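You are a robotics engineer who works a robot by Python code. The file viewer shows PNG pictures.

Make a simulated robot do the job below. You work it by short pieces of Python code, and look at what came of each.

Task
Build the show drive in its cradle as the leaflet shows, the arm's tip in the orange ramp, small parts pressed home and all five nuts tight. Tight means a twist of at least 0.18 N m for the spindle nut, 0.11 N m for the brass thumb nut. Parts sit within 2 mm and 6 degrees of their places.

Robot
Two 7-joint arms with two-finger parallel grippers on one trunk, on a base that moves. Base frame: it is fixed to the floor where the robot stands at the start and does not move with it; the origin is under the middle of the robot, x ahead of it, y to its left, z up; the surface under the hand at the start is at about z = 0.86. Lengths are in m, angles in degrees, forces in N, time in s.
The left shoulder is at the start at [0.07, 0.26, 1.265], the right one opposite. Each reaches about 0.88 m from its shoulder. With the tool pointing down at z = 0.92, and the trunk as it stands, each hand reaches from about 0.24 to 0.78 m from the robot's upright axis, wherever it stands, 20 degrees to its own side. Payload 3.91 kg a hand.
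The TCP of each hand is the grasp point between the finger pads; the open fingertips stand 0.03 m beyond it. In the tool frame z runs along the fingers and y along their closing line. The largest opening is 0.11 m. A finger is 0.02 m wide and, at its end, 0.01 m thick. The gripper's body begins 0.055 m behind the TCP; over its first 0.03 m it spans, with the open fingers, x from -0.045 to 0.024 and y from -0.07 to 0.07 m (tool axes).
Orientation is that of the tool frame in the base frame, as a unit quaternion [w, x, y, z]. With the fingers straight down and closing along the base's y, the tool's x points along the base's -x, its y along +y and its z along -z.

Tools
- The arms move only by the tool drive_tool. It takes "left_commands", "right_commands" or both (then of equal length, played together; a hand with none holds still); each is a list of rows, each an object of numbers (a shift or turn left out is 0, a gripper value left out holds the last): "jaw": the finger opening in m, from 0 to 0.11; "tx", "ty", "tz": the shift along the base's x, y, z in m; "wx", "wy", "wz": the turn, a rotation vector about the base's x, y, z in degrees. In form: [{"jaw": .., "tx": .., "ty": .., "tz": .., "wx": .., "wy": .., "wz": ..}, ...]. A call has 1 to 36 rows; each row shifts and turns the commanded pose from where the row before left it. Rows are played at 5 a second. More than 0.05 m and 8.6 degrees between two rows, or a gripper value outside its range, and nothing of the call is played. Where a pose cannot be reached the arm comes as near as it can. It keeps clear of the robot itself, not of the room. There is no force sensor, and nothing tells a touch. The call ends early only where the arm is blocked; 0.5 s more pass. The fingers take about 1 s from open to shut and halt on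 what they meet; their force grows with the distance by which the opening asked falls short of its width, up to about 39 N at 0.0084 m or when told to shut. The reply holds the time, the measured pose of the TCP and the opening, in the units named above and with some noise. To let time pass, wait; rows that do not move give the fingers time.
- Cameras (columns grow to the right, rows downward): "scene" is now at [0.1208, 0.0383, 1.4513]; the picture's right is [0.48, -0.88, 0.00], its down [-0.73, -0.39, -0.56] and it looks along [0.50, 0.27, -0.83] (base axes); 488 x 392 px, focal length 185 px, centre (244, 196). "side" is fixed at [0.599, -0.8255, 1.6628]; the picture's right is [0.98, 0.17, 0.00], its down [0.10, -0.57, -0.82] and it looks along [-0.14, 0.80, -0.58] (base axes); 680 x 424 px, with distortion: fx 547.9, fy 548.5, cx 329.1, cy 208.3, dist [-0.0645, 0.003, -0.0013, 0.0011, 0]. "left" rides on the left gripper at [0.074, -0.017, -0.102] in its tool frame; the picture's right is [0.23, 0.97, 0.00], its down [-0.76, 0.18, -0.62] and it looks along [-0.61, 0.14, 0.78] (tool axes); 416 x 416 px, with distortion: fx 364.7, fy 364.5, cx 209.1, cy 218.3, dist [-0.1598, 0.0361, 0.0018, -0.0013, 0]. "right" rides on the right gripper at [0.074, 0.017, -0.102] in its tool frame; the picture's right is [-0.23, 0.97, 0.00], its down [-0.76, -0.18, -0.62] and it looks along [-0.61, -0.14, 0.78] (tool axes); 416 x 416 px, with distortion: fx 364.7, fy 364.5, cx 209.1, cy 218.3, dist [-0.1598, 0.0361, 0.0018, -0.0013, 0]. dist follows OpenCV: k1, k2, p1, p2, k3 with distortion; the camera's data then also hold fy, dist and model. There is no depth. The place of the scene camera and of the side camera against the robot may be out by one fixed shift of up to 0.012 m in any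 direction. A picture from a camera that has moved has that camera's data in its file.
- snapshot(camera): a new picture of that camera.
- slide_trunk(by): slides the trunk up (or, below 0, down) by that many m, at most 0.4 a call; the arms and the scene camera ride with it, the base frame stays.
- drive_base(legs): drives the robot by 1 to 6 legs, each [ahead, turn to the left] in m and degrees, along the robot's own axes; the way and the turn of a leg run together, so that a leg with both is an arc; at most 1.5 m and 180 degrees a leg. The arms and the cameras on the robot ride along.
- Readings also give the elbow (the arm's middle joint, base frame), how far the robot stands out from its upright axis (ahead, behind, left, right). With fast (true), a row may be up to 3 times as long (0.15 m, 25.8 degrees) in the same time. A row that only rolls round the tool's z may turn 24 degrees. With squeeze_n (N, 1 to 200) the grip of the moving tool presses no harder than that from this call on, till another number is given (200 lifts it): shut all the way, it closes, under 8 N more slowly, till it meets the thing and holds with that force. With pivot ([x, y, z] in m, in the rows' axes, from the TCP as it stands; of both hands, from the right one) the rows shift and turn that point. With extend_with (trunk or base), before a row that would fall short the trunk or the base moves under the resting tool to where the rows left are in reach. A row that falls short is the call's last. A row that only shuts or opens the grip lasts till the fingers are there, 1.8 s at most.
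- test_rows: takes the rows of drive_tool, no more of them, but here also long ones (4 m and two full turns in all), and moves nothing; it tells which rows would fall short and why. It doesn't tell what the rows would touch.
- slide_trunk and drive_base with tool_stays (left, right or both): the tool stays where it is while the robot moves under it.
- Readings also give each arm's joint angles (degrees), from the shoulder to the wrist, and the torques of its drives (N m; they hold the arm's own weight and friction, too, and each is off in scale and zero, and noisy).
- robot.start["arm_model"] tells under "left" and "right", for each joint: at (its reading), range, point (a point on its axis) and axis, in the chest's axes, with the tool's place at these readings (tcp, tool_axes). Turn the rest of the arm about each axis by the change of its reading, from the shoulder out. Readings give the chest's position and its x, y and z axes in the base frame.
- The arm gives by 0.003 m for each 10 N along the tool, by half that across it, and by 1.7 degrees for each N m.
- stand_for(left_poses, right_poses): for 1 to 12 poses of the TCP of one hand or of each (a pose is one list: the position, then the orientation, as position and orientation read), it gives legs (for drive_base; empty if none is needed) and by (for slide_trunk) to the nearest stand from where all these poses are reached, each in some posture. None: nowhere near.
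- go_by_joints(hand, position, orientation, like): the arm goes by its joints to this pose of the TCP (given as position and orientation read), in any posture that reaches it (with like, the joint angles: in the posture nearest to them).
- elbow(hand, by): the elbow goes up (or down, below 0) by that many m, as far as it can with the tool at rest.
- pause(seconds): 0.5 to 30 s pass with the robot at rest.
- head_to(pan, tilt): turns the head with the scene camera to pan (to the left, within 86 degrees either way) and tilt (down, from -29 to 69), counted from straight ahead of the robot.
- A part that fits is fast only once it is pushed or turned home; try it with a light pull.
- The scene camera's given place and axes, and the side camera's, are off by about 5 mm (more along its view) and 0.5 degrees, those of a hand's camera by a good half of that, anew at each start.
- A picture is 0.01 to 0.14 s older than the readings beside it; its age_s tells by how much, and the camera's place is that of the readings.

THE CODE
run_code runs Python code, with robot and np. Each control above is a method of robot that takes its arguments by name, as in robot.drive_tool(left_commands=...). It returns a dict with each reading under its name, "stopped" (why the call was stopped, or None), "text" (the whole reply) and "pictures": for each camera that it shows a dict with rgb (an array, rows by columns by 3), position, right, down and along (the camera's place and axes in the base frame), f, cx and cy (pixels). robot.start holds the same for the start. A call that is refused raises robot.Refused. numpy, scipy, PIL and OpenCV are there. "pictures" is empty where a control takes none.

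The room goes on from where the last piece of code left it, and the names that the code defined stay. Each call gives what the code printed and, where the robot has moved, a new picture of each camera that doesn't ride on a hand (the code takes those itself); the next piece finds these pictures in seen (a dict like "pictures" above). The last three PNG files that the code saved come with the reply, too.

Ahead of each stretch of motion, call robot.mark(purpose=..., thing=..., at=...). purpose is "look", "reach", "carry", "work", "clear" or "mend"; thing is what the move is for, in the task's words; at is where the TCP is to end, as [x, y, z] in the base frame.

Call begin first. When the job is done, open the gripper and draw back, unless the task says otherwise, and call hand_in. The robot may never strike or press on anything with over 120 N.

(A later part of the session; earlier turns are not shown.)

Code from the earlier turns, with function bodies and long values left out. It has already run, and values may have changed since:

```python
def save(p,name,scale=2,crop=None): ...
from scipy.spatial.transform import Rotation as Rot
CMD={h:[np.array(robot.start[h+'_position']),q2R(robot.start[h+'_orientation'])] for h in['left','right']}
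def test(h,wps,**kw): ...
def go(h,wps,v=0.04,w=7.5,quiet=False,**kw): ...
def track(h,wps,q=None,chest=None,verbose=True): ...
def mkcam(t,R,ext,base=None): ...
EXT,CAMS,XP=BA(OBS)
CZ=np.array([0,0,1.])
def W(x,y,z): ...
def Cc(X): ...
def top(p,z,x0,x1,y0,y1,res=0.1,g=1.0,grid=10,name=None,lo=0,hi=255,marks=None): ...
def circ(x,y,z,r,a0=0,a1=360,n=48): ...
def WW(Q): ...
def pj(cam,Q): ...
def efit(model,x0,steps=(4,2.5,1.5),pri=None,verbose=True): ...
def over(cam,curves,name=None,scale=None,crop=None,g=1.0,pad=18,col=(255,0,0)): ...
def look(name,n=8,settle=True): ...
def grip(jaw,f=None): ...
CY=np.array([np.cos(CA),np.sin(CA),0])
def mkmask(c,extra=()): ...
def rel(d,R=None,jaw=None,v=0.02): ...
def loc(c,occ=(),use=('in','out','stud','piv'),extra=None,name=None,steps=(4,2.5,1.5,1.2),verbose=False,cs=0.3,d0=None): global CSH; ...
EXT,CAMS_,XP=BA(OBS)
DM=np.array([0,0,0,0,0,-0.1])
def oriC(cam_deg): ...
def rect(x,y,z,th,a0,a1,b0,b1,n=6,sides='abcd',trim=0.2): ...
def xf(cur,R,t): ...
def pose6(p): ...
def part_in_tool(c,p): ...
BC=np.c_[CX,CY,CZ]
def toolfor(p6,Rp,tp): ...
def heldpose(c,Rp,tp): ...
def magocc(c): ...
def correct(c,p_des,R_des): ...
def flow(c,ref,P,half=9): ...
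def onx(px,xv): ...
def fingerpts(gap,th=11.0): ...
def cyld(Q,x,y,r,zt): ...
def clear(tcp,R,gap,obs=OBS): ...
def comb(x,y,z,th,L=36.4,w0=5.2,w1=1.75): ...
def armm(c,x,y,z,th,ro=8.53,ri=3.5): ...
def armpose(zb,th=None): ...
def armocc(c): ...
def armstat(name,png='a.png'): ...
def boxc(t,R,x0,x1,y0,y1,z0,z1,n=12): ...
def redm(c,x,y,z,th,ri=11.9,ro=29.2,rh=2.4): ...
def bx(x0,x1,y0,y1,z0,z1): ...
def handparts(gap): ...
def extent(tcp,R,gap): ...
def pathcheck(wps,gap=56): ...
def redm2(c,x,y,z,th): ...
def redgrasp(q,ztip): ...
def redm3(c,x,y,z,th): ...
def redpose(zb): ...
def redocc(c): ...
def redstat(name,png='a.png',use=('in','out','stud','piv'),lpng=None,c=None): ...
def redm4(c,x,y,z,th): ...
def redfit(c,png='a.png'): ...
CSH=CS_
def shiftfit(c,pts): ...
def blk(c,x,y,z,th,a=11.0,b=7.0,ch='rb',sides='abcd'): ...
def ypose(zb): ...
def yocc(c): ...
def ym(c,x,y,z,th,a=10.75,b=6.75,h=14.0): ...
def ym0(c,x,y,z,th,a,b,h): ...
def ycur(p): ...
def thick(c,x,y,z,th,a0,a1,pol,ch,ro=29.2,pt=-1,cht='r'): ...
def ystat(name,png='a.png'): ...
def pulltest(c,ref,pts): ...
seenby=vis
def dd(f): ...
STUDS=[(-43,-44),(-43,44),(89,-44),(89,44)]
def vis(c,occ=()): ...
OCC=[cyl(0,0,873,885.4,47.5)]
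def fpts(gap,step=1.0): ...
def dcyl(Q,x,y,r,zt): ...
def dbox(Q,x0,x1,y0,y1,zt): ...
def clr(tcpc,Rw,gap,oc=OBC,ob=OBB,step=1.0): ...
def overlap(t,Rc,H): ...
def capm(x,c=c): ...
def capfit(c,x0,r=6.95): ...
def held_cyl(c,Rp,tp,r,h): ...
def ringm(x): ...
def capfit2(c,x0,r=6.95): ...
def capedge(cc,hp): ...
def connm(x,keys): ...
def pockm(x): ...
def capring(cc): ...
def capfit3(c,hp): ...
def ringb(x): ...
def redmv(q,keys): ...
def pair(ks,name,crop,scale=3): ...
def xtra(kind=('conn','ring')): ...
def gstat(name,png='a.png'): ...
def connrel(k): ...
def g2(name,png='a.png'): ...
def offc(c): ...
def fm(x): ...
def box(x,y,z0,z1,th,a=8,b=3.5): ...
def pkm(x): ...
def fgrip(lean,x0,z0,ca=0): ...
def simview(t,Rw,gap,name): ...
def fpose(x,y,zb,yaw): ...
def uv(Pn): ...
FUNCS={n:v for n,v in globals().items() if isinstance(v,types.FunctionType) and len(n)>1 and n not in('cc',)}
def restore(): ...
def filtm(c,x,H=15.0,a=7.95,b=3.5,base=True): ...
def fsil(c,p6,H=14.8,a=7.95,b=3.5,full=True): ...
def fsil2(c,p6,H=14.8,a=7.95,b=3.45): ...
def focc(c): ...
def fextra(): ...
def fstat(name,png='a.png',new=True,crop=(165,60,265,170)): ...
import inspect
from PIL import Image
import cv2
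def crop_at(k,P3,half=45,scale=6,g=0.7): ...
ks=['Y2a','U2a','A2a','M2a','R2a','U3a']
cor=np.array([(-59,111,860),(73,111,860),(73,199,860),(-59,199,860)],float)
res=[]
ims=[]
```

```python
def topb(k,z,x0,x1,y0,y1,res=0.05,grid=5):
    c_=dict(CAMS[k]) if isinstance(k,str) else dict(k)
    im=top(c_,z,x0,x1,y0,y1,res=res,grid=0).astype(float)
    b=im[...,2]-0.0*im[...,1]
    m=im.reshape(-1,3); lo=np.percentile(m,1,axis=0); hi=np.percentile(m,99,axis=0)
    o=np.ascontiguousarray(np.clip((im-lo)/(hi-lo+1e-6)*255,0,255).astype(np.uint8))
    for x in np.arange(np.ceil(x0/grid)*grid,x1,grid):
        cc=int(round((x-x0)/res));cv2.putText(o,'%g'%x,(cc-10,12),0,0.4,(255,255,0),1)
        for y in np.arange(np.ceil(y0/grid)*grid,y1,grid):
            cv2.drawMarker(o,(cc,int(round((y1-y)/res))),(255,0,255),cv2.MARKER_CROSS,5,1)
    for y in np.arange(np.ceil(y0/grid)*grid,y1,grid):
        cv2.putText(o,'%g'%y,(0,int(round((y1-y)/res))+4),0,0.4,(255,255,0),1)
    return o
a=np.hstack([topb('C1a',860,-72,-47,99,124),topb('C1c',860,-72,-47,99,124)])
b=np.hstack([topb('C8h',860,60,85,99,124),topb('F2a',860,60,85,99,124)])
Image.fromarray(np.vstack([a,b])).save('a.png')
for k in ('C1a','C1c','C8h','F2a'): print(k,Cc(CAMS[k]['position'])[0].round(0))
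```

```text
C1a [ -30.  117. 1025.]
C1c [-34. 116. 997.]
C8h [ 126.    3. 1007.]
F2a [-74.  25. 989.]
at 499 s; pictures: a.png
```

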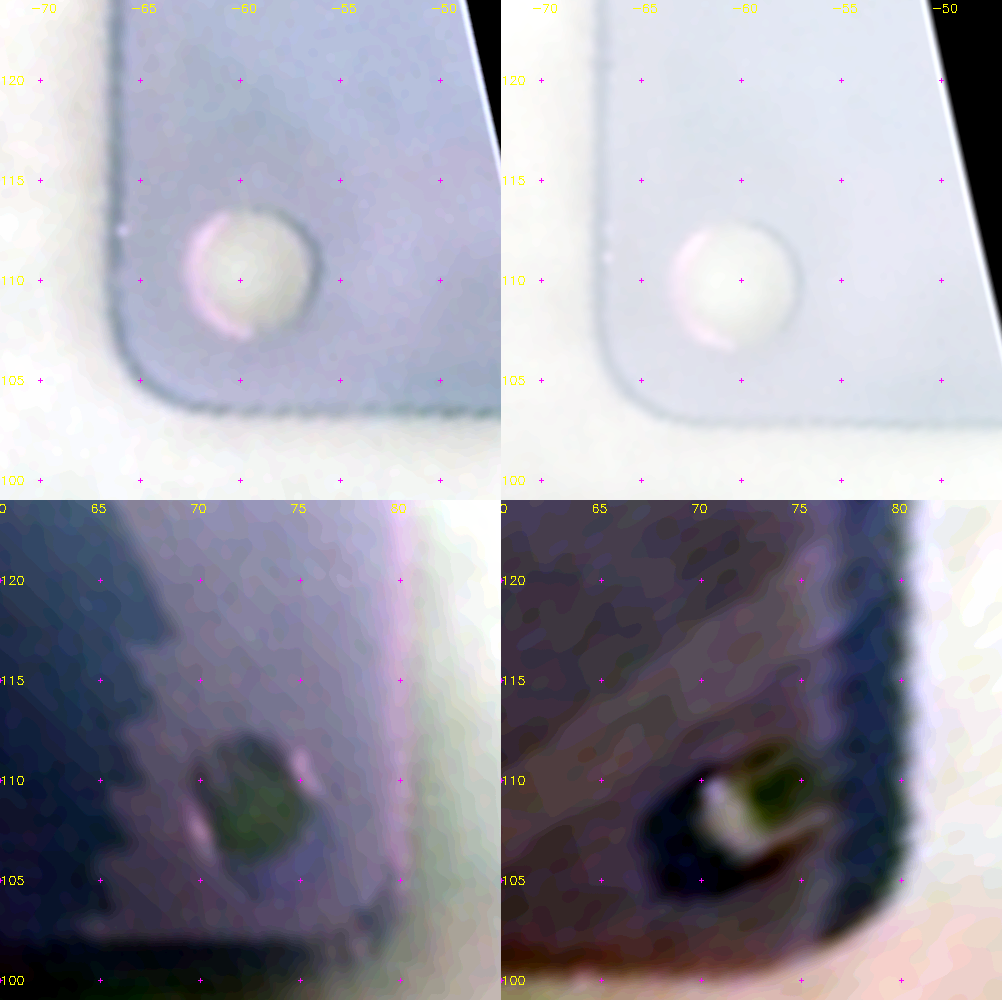

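```python
R180=oriC(180)
for dx in (0,-8,-14,-20,8,14):
    t=np.array([23+dx,0,913+30.8]); cam=mkcam(W(*t),R180,EXT); cam['gap']=0.102; m=mkmask(cam)
    H=np.array([(-43,-44,916),(-43,44,916),(89,-44,916),(89,44,916)],float)
    u=pj(cam,H)
    print(dx,[(tuple(q.round(0)), int(m[int(q[1]),int(q[0])]>0) if 0<=q[0]<416 and 0<=q[1]<416 else -1) for q in u])
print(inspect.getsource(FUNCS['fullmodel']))
print(OCC.__class__,len(OCC),STUDS,DM,CSH)
```

```text
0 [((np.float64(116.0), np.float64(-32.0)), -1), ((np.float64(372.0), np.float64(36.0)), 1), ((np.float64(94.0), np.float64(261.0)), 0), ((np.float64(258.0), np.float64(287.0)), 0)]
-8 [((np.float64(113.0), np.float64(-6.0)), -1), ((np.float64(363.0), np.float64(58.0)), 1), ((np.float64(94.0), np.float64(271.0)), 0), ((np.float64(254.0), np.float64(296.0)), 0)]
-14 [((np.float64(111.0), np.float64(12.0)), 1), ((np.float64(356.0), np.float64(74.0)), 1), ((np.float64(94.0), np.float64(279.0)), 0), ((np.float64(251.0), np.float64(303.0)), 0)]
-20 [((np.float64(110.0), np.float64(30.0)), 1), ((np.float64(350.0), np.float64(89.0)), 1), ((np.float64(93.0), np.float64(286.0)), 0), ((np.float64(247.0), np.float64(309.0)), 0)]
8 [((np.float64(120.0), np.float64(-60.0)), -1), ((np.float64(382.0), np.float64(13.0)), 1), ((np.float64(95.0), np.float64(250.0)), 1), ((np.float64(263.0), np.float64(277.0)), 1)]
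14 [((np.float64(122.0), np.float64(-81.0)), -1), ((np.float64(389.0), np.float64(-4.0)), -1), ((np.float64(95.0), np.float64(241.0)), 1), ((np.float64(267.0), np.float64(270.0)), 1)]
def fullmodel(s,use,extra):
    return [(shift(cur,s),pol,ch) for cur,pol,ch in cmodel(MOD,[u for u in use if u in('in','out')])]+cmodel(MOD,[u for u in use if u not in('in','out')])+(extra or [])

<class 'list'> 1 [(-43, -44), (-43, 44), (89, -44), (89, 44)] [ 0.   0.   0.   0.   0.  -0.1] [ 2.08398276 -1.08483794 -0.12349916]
at 499 s; pictures: none, as the robot has not moved
```

```python
CV0=np.array([6.6,153.6]); CVY=-0.5; GDX=-16.0
Rg=oriC(180+CVY)
Rnow=CMD['left'][1]
def slerp(Ra,Rb,s): return Rot.from_rotvec(Rot.from_matrix(Rb@Ra.T).as_rotvec()*s).as_matrix()@Ra
FUNCS['slerp']=slerp
pg=np.array([CV0[0]+GDX,CV0[1]-GDX*np.radians(-CVY)*1.0,0])
print(Cc(CMD['left'][0])[0])
wps=[rel((0,0,14),v=0.012),
     (W(40,45,948),slerp(Rnow,Rg,0.12),0.02,0.025),
     (W(18,105,946),slerp(Rnow,Rg,0.62),0.08,0.035),
     (W(pg[0],pg[1],925),Rg,0.11,0.03),
     (W(pg[0],pg[1],906),Rg,0.11,0.015)]
track('left',wps); pathcheck(wps,110); print(test('left',wps)['text'])
```

```text
[ 40.36465707  42.72460789 912.59812593]
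[0.4126203  0.06896907 0.92839813] True [  55.   80. -109.  117.  -23.   -7.   41.] max elbow v 0.3445175314911789
[0.41489879 0.06931386 0.9498    ] True [  59.   81. -107.  121.  -30.  -10.   45.] max elbow v 0.3472419900317685
[0.47508849 0.09078943 0.9478    ] True [  67.   74. -105.  113.  -49.  -14.   52.] max elbow v 0.3390735276669403
[0.52406536 0.11776306 0.9268    ] True [  69.   67. -106.  101.  -57.  -15.   51.] max elbow v 0.30188590992573516
[0.52406536 0.11776306 0.9078    ] True [  67.   65. -106.   99.  -54.  -15.   50.] max elbow v 0.2785799685245103
{'leaflet': (31.6, 'fingers'), 'glass': (232.2, 'fingers')}
every row is in reach
every row is in reach
at 499 s; pictures: scene, side
```

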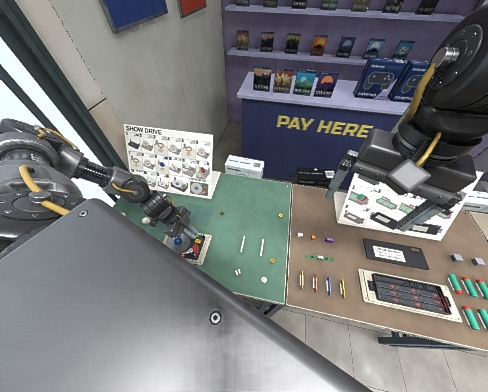

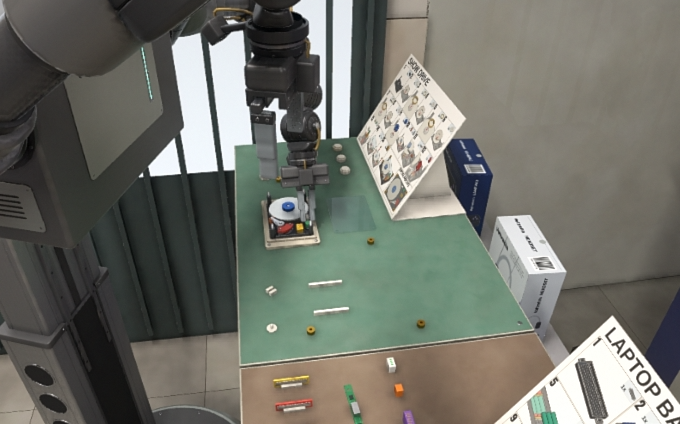

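```python
robot.mark(purpose="clear",thing="white filter",at=list(map(float,wps[1][0])))
robot.mark(purpose="reach",thing="clear cover",at=list(map(float,W(pg[0],pg[1],889))))
go('left',wps,squeeze_n=200)
c=look('K1a'); save(c,'a.png') if False else None
Image.fromarray(cv2.resize(np.clip(c['rgb'],0,255).astype(np.uint8),None,fx=2.5,fy=2.5,interpolation=cv2.INTER_CUBIC)).save('a.png')
Image.fromarray(topb(c,861.3,-80,100,90,220,res=0.15,grid=10)).save('b.png')
```

```text
left t=501.4 pos [0.4575 0.2845 0.9043] err mm [ 0.3  2.5 -3.5] rot err [-0.13 -0.19 -0.02] gap 0.1095 q [66.7, 65.4, -107.1, 98.4, -52.6, -14.7, 49.2] tau [13.51, 8.04, 4.3, 0.92, 0.08, -0.14, -0.05]
K1a tcp(chassis mm) [-11.3 154.3 904.1] vs cmd [-0.1  2.  -1.9] rot [-0.24 -0.31 -0.02] gap 0.1095 elbow v 0.278287068314618
at 502 s; pictures: scene, side, a.png, b.png
```

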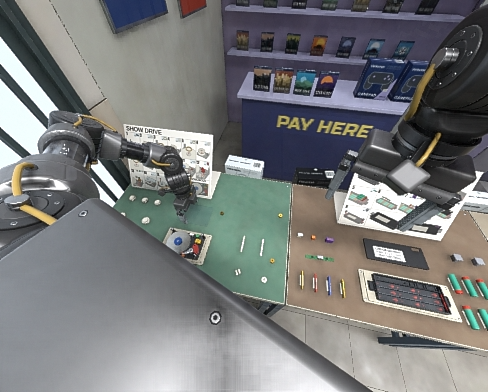

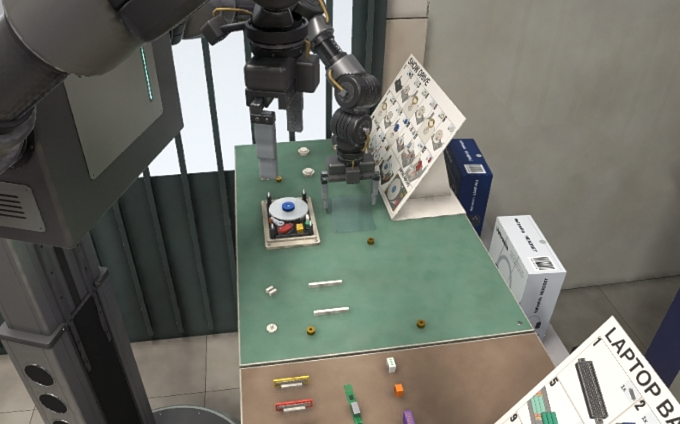

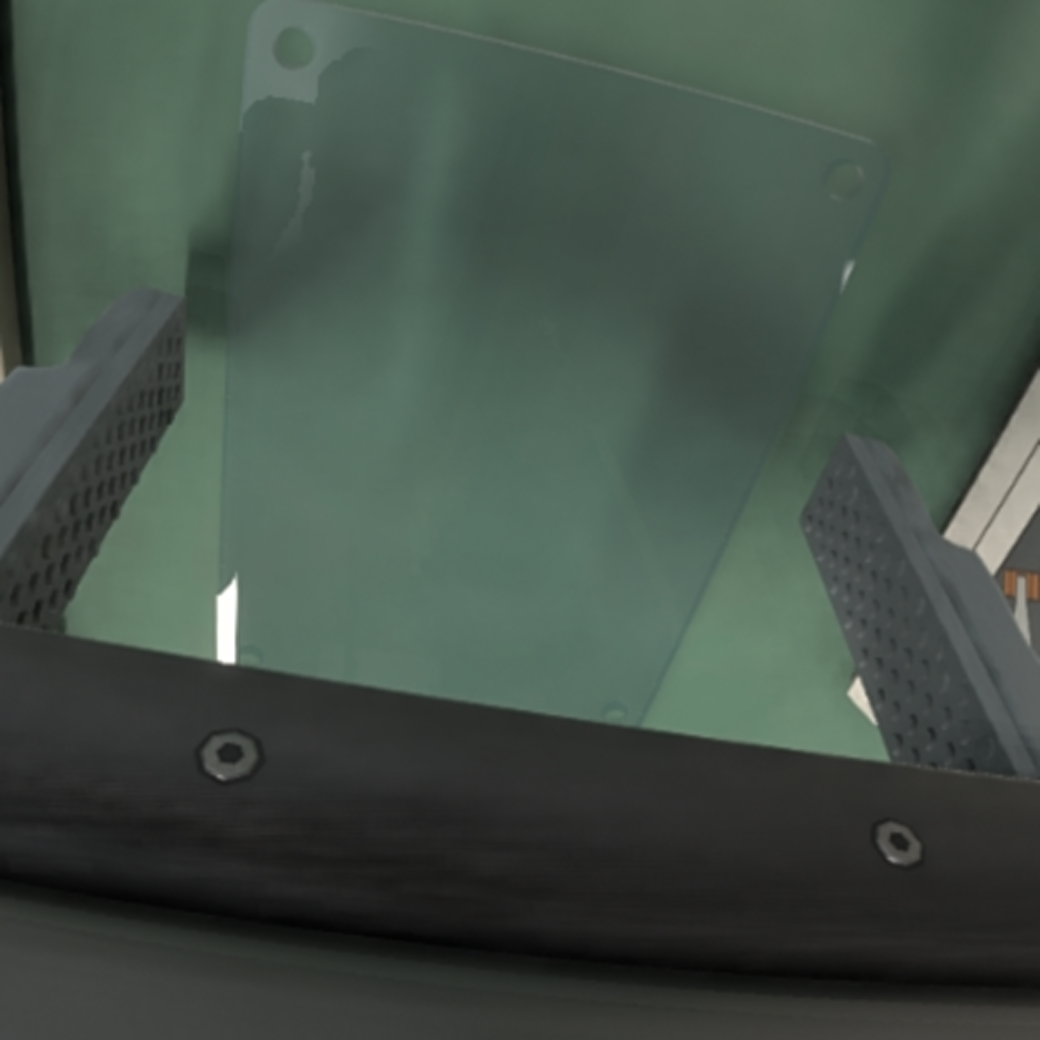

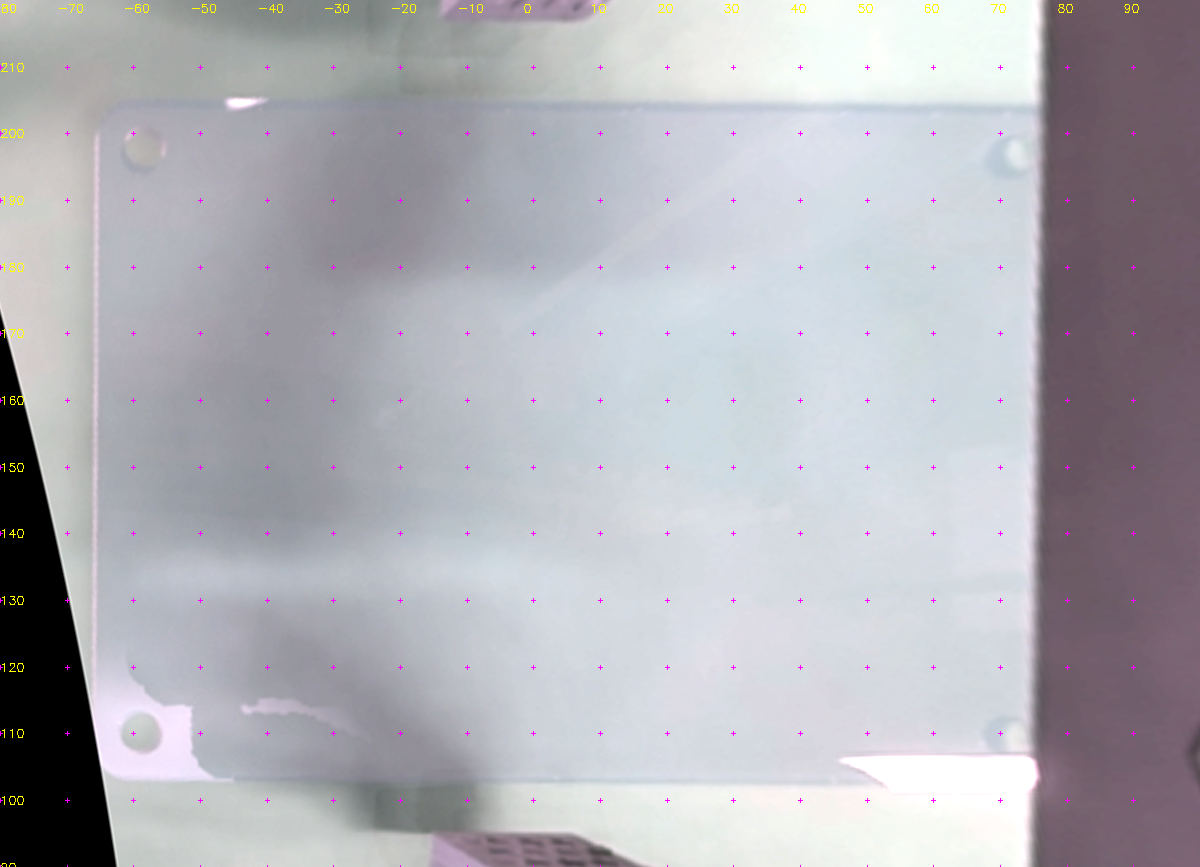

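```python
def covcur(th=3.0,rh=3.15,L=73.0,Wd=51.0):
    # cover frame: origin centre of underside; outline on the top face
    o=[(cu,-1) for cu in rect(0,0,th,0,-L,L,-Wd,Wd,n=24,sides='bcd',trim=0.07)]
    o+=[(circ(-66,s*44,th,rh,n=20),1) for s in(-1,1)]
    return o
FUNCS['covcur']=covcur
vis(c,[]) 
mkmask(c)
def covm(x,c=c):
    R_,t_=pose6([x[0],x[1],x[2],x[3],0,0])
    return [(c,xf(cu,R_,t_),pol,'bg') for cu,pol in covcur(rh=x[4],Wd=x[5],L=x[6])]
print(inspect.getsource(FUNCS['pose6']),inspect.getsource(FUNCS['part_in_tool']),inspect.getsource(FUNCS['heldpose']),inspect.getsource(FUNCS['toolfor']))
x=efit(covm,[7,153.6,858.3,-0.4,3.1,51,73],steps=(3,2,1.5),pri=lambda y:[(y[2]-858.3)/1.5])
over(c,[m[1] for m in covm(x)],'a.png',crop=(70,0,370,300),scale=4)
```

```text
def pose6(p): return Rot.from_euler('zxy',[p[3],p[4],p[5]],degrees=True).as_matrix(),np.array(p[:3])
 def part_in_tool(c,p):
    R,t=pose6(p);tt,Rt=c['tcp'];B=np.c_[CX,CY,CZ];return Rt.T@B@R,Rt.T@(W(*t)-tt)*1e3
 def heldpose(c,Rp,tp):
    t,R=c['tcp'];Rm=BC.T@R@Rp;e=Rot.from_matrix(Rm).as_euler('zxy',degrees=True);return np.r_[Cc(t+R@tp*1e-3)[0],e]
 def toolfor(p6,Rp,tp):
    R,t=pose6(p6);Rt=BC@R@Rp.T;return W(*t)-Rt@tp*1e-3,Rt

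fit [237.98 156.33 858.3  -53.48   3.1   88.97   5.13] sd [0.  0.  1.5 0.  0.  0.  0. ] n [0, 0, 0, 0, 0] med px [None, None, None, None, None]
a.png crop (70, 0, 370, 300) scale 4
at 502 s; pictures: a.png
```

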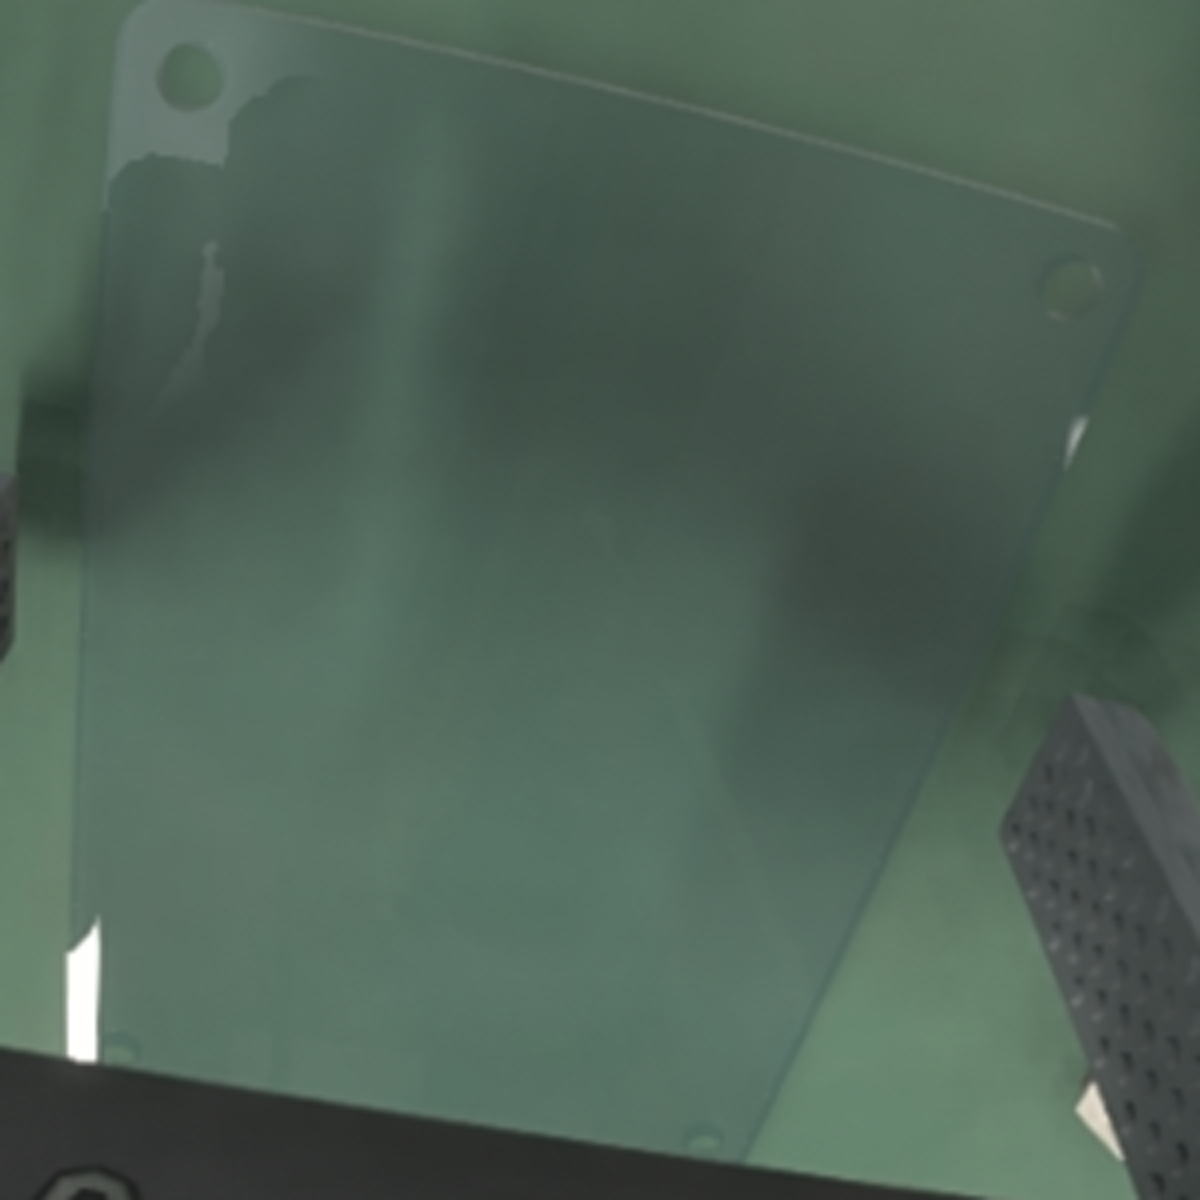

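```python
def blu(c,k=600.):
    cc=dict(c); I=np.asarray(c['rgb'],np.float32); s=I.mean(2)+10
    v_=128+k*((I[...,2]-0.5*I[...,1]-0.5*I[...,0])/s)
    v_=cv2.GaussianBlur(v_,(0,0),0.6)
    cc['rgb']=np.clip(np.dstack([v_]*3),0,255).astype(np.uint8); return cc
FUNCS['blu']=blu
cb=blu(c,900)
def covm(x,c=cb):
    R_,t_=pose6([x[0],x[1],x[2],x[3],0,0])
    return [(c,xf(cu,R_,t_),pol,'g') for cu,pol in covcur(rh=x[4],Wd=x[5],L=x[6])]
x0=np.array([7,153.6,858.3,-0.4,3.1,51,73])
x=efit(covm,x0,steps=(3,2,1.5),pri=lambda y:(y-x0)/np.array([5,5,1.5,2,0.5,1,1]))
over(cb,[m[1] for m in covm(x)],'a.png',crop=(70,0,370,300),scale=4)
print(Cc(c['tcp'][0])[0], Rot.from_matrix(BC.T@c['tcp'][1]@(BC.T@oriC(180)).T).as_rotvec(degrees=True))
```

```text
fit [  7.52 153.72 857.57  -0.29   2.72  51.44  73.43] sd [0.05 0.03 0.14 0.03 0.03 0.06 0.05] n [23, 21, 23, 20, 19] med px [0.13, 0.17, 0.18, 0.21, 0.35]
a.png crop (70, 0, 370, 300) scale 4
[-11.30221563 154.25314605 904.12548352] [ 0.21944694 -0.32462612 -0.52298347]
at 502 s; pictures: a.png
```

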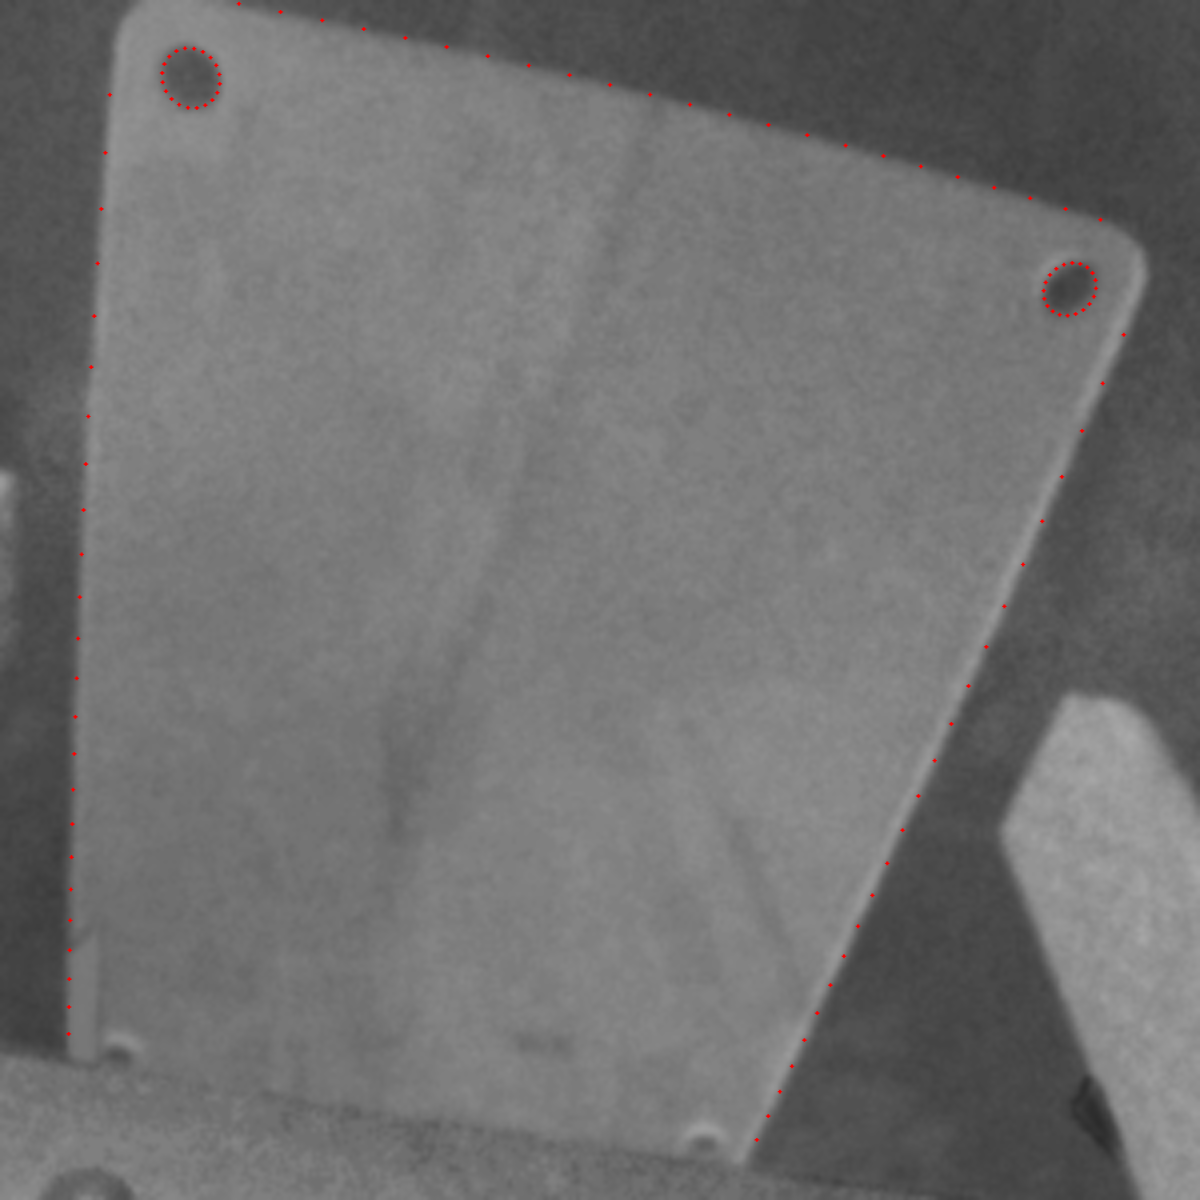

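```python
p_,R_=correct(c,W(-9.5,153.8,888.4),oriC(180-0.29))
go('left',[(p_+CZ*0.003,R_,None,0.007),(p_,R_,None,0.003)])
c=look('K1b'); mkmask(c); cb=blu(c,900)
def covfit(c,x0,sig=(5,5,1.5,2,0.3,0.3),png='a.png',k=900,steps=(3,2,1.5)):
    cb=blu(c,k); x0=np.array(x0,float)
    def m(x):
        R_,t_=pose6(x[:6]); return [(cb,xf(cu,R_,t_),pol,'g') for cu,pol in covcur(rh=x[6],Wd=51+x[7],L=73+x[7])]
    xx=np.r_[x0,2.75,0.25]
    x=efit(m,xx,steps=steps,pri=lambda y:(y-xx)/np.r_[sig,0.3,0.1])
    if png: over(cb,[q[1] for q in m(x)],png,crop=(50,0,400,310),scale=3.4)
    return x[:6]
FUNCS['covfit']=covfit
xc=covfit(c,[7.5,153.7,858.3,-0.3,0,0])
```

```text
left t=502.8 pos [0.4591 0.2809 0.8895] err mm [ 1.8  0.8 -2.6] rot err [ 0.01 -0.35 -0.25] gap 0.1095 q [64.9, 63.6, -107.2, 96.2, -51.2, -15.0, 48.9] tau [12.01, 6.87, 3.29, 0.59, -0.04, 0.19, -0.1]
K1b tcp(chassis mm) [ -8.1 154.7 887.6] vs cmd [ 1.1  0.9 -2.6] rot [-0.05 -0.35 -0.29] gap 0.1095 elbow v 0.27273619928414694
fit [  7.46 154.2  856.71  -0.45   0.06  -0.14   2.75   0.34] sd [0.03 0.04 0.14 0.03 0.17 0.1  0.02 0.04] n [20, 20, 20, 20, 15] med px [0.14, 0.3, 0.3, 0.12, 0.18]
a.png crop (50, 0, 400, 310) scale 3.4
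at 503 s; pictures: scene, side, a.png
```

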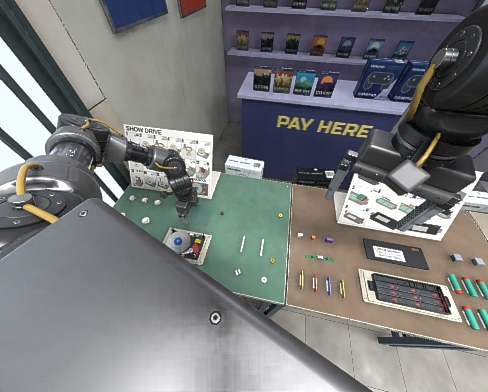

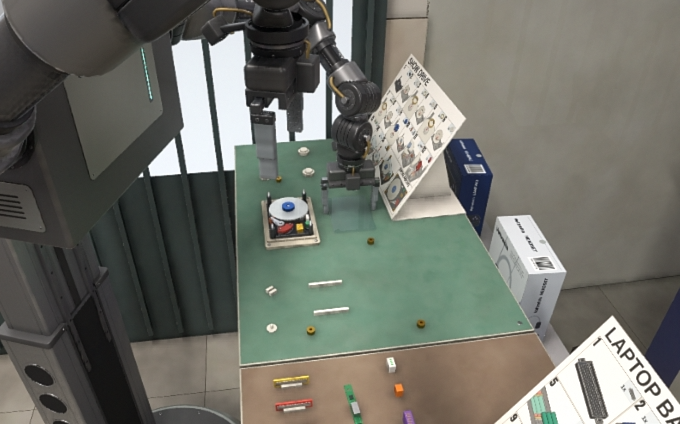

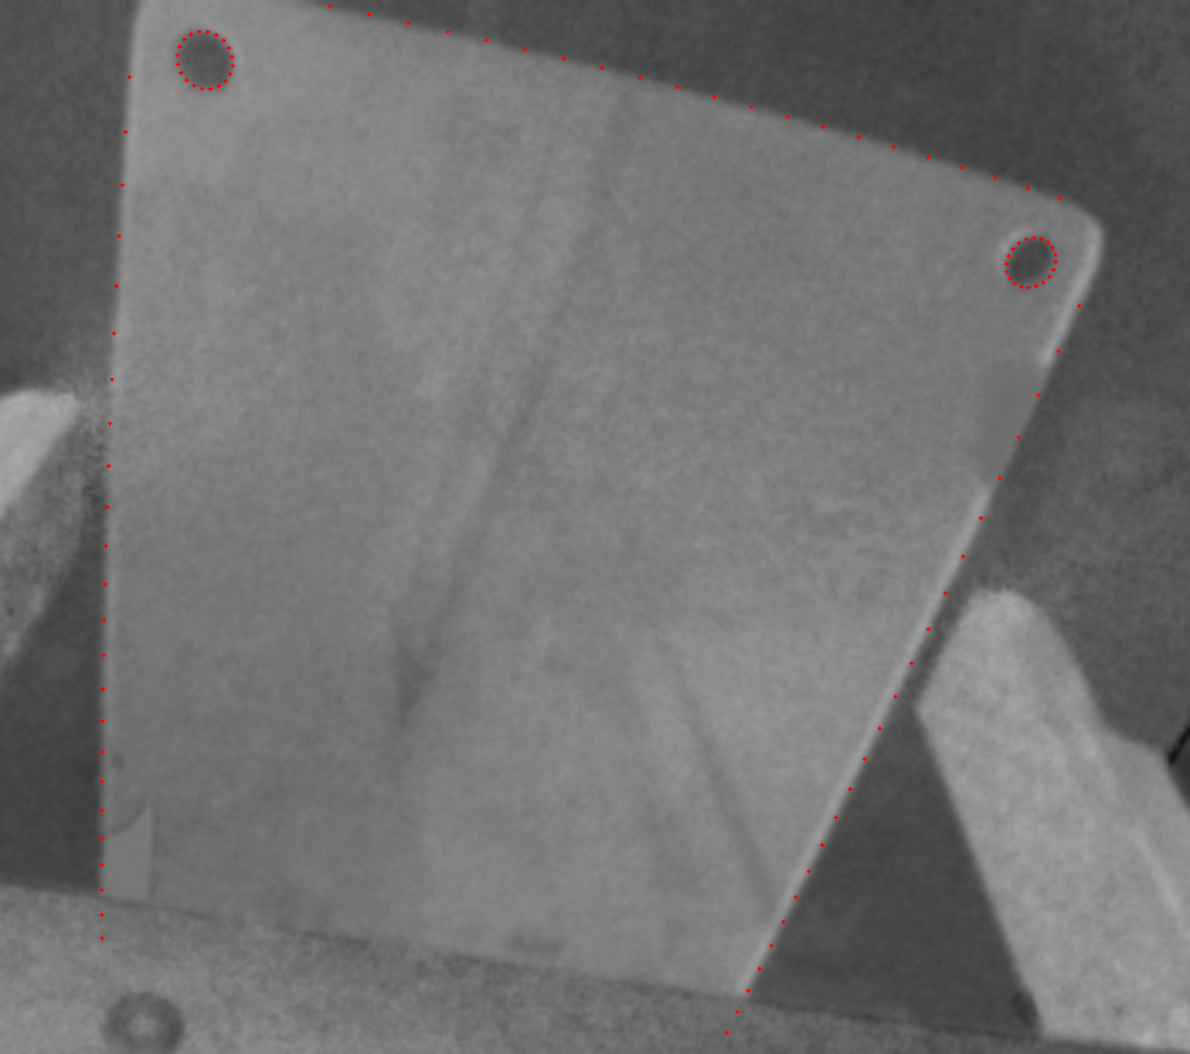

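```python
grip(0.0,16)
c=look('K1c'); mkmask(c)
xc=covfit(c,[7.5,154.2,857.5,-0.45,0,0])
KR,Kt=part_in_tool(c,xc); print(Kt.round(2),Rot.from_matrix(KR).as_euler('zxy',degrees=True).round(2))
```

```text
left t=504.2 pos [0.459  0.281  0.8894] err mm [ 1.7  0.9 -2.7] rot err [-0.15 -0.38 -0.25] gap 0.1013 q [64.9, 63.6, -107.2, 96.1, -51.2, -14.8, 48.8] tau [12.39, 7.36, 3.51, 0.26, 0.28, 0.01, -0.12]
K1c tcp(chassis mm) [ -8.2 154.8 887.6] vs cmd [ 1.3  1.1 -2.6] rot [-0.16 -0.37 -0.28] gap 0.1013 elbow v 0.27273619928414694
fit [  7.53 154.64 856.47  -0.53   0.08  -0.08   2.72   0.31] sd [0.04 0.04 0.16 0.03 0.19 0.11 0.03 0.04] n [15, 19, 15, 20, 15] med px [0.19, 0.29, 0.23, 0.23, 0.27]
a.png crop (50, 0, 400, 310) scale 3.4
[-15.76  -0.06  31.14] [  0.02   0.   179.86]
at 505 s; pictures: scene, side, a.png
```

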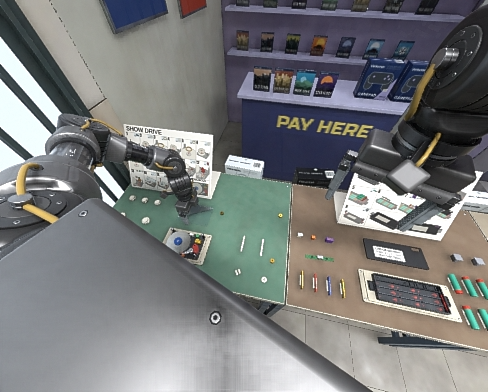

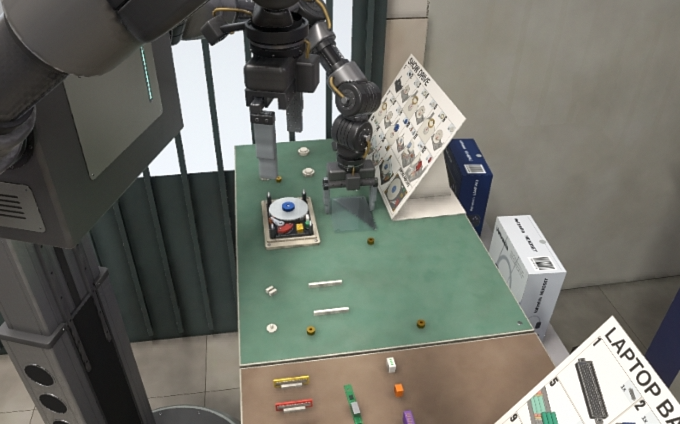

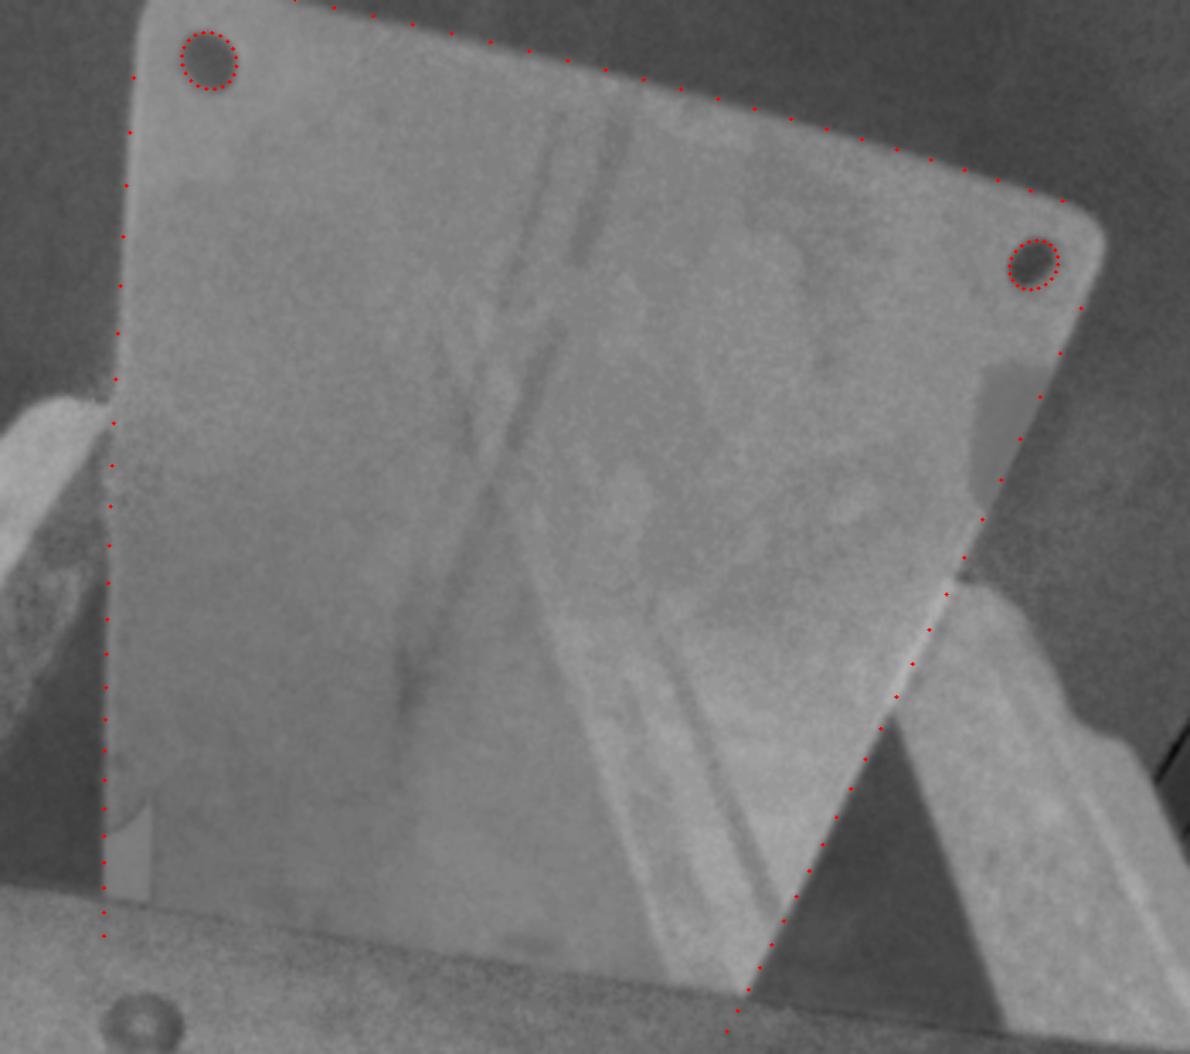

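```python
pt,Rt=toolfor([23-2.0,0+1.0,919,0,0,0],KR,Kt)
print(Cc(pt)[0])
robot.mark(purpose="carry",thing="clear cover",at=list(map(float,pt-CZ*0.022)))
wps=[rel((0,0,8),v=0.005),rel((1,-8,38),v=0.015),rel((4,-28,60),v=0.015)]
go('left',wps)
c=look('K2a'); mkmask(c)
hp=heldpose(c,KR,Kt); print(hp.round(2))
xc=covfit(c,hp,sig=(2,2,1.5,1,2,2))
KR2,Kt2=part_in_tool(c,xc); print(Kt2.round(2),Rot.from_matrix(KR2).as_euler('zxy',degrees=True).round(2))
```

```text
[  5.31254217   1.06516362 950.17948766]
left t=506.6 pos [0.4323 0.268  0.9506] err mm [ 0.3  0.6 -1.5] rot err [-0.15 -0.38 -0.25] gap 0.1013 q [72.7, 69.4, -108.0, 110.8, -59.6, -17.3, 57.4] tau [13.2, 5.55, 4.87, 0.9, 0.02, -0.05, -0.02]
K2a tcp(chassis mm) [ -3.9 125.6 948.3] vs cmd [ 0.2  0.4 -2. ] rot [-0.14 -0.33 -0.29] gap 0.1013 elbow v 0.29692738880932373
[ 11.78 125.43 917.11  -0.54   0.05  -0.05]
fit [ 11.79 125.52 917.22  -0.54  -0.1   -0.14   2.77   0.28] sd [0.05 0.05 0.18 0.03 0.25 0.13 0.03 0.05] n [15, 21, 15, 20, 16] med px [0.25, 0.22, 0.27, 0.32, 0.35]
a.png crop (50, 0, 400, 310) scale 3.4
[-15.77   0.03  31.04] [  0.02  -0.14 179.77]
at 507 s; pictures: scene, side, a.png
```

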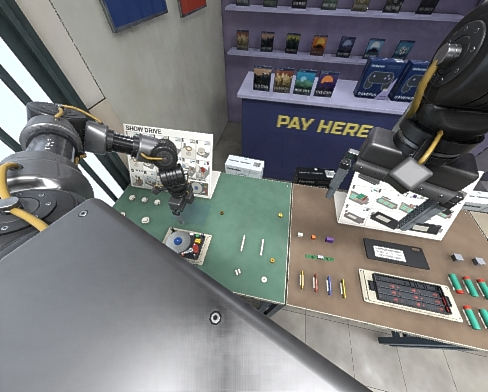

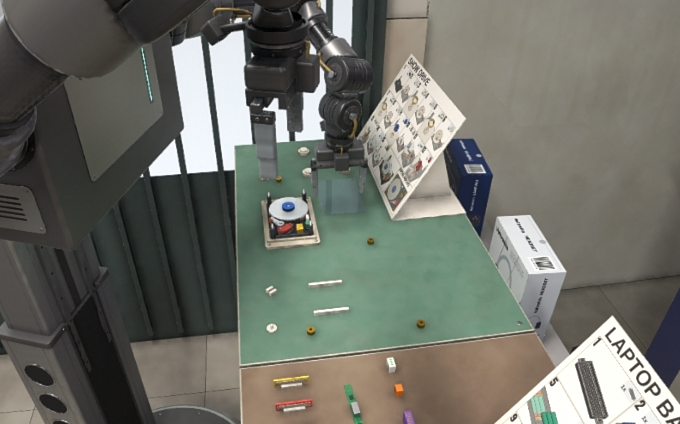

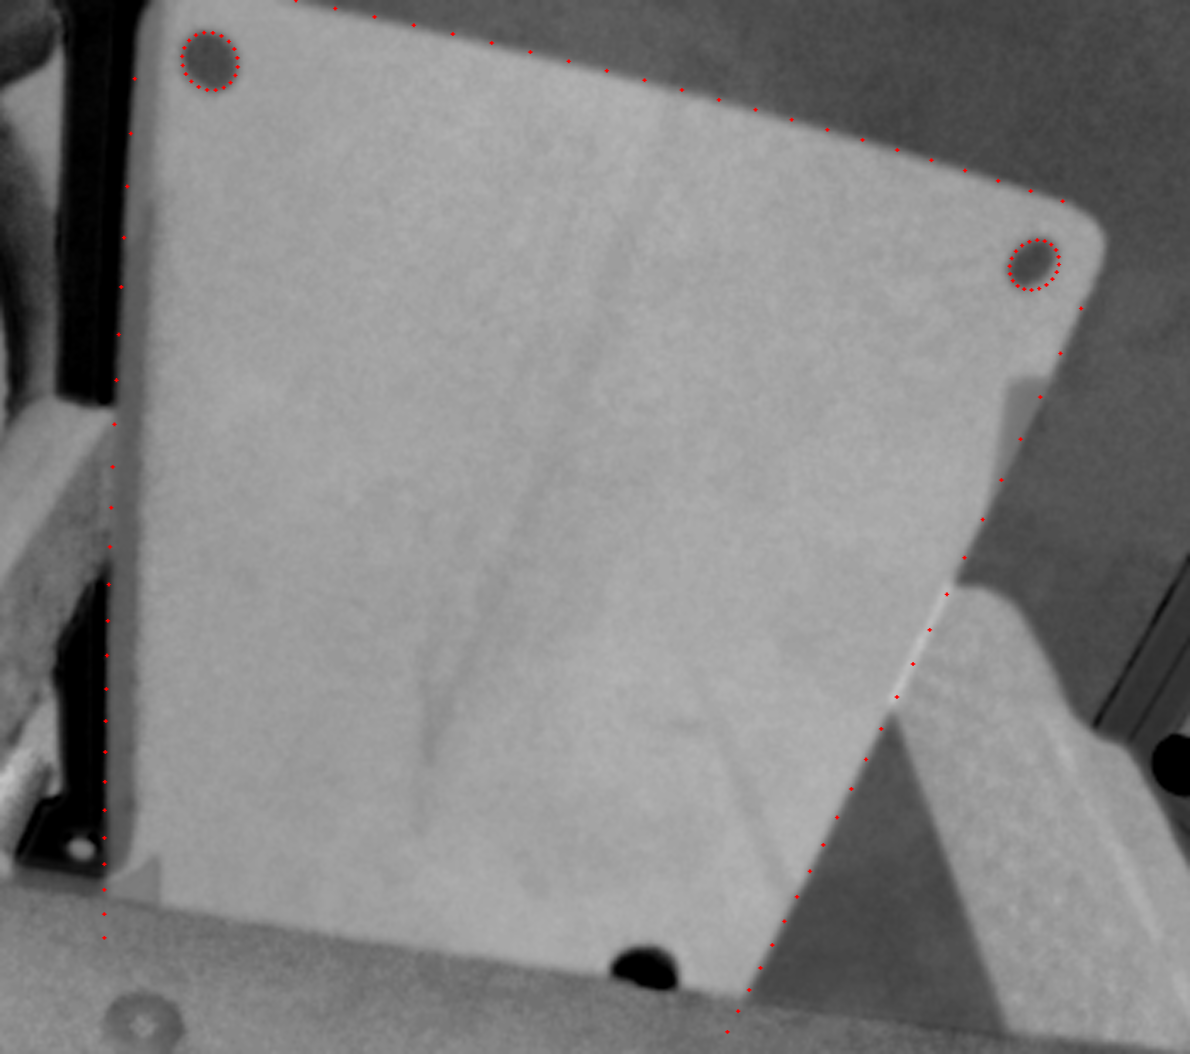

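```python
KR,Kt=KR2,(Kt+Kt2)/2
KR=Rot.from_euler('zxy',[0.02,-0.05,179.82],degrees=True).as_matrix()
pt,Rt=toolfor([23-2.0,0+1.0,917.5,0,0,0],KR,Kt); p1,R1=correct(c,pt,Rt)
pt,Rt=toolfor([23-2.0,0+1.0,915.0,0,0,0],KR,Kt); p2,R2=correct(c,pt,Rt)
wps=[(p1+CY*0.012,R1,None,0.028),(p2,R2,None,0.007)]
print(Cc(p1)[0],Cc(p2)[0]); track('left',wps); print(test('left',wps)['text'])
```

```text
[  5.66306886   0.66148971 950.63603424] [  5.66306886   0.66148971 948.13603424]
[0.38286115 0.10393169 0.95243603] True [  67.   73. -112.  131.  -59.  -32.   71.] max elbow v 0.31494829388451184
[0.37086161 0.1040364  0.94993603] True [  66.   73. -112.  132.  -58.  -34.   71.] max elbow v 0.3157792188170278
every row is in reach
every row is in reach
at 507 s; pictures: scene, side
```

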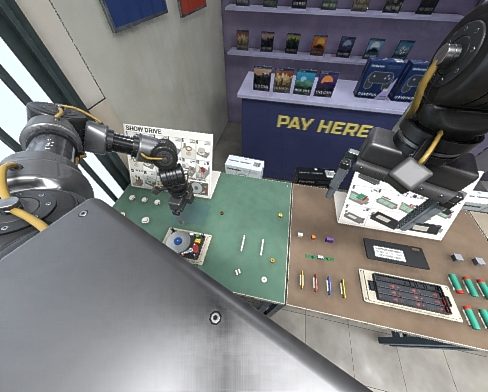

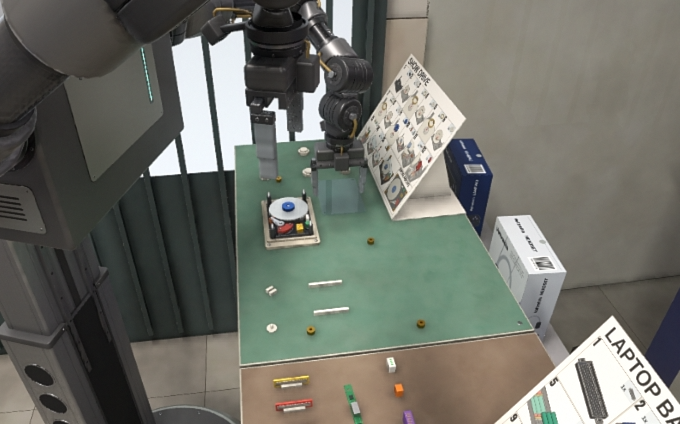

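```python
go('left',wps)
c=look('K2b')
Image.fromarray(cv2.resize(np.clip(c['rgb'],0,255).astype(np.uint8),None,fx=3,fy=3,interpolation=cv2.INTER_CUBIC)[:930]).save('b.png')
c=loc(c,OCC,cs=0.7,name='a.png'); CAMS['K2b']=c
print(heldpose(c,KR,Kt).round(2))
```

```text
left t=508.8 pos [0.3177 0.2202 0.947 ] err mm [ 0.9  1.1 -2.9] rot err [-0.03 -0.13 -0.22] gap 0.1013 q [63.9, 73.1, -110.4, 131.6, -57.7, -34.5, 70.0] tau [8.54, 8.08, 2.87, 2.89, 0.15, -0.03, -0.09]
K2b tcp(chassis mm) [  5.4   2.2 945. ] vs cmd [ 1.4  0.8 -3.1] rot [-0.15 -0.3  -0.32] gap 0.1013 elbow v 0.3167401313935052
  located tcp [  6.59   0.19 944.88] tilt/yaw [ -0.03   0.15 -90.2 ] d [ 1.22 -2.   -0.16 -0.03 -0.01 -0.15] cradle [ 0.56 -0.91 -0.22]
a.png crop (0, 0, 416, 300) scale 3
[ 22.28   0.12 913.75  -0.18  -0.03  -0.03]
at 509 s; pictures: scene, side, b.png, a.png
```

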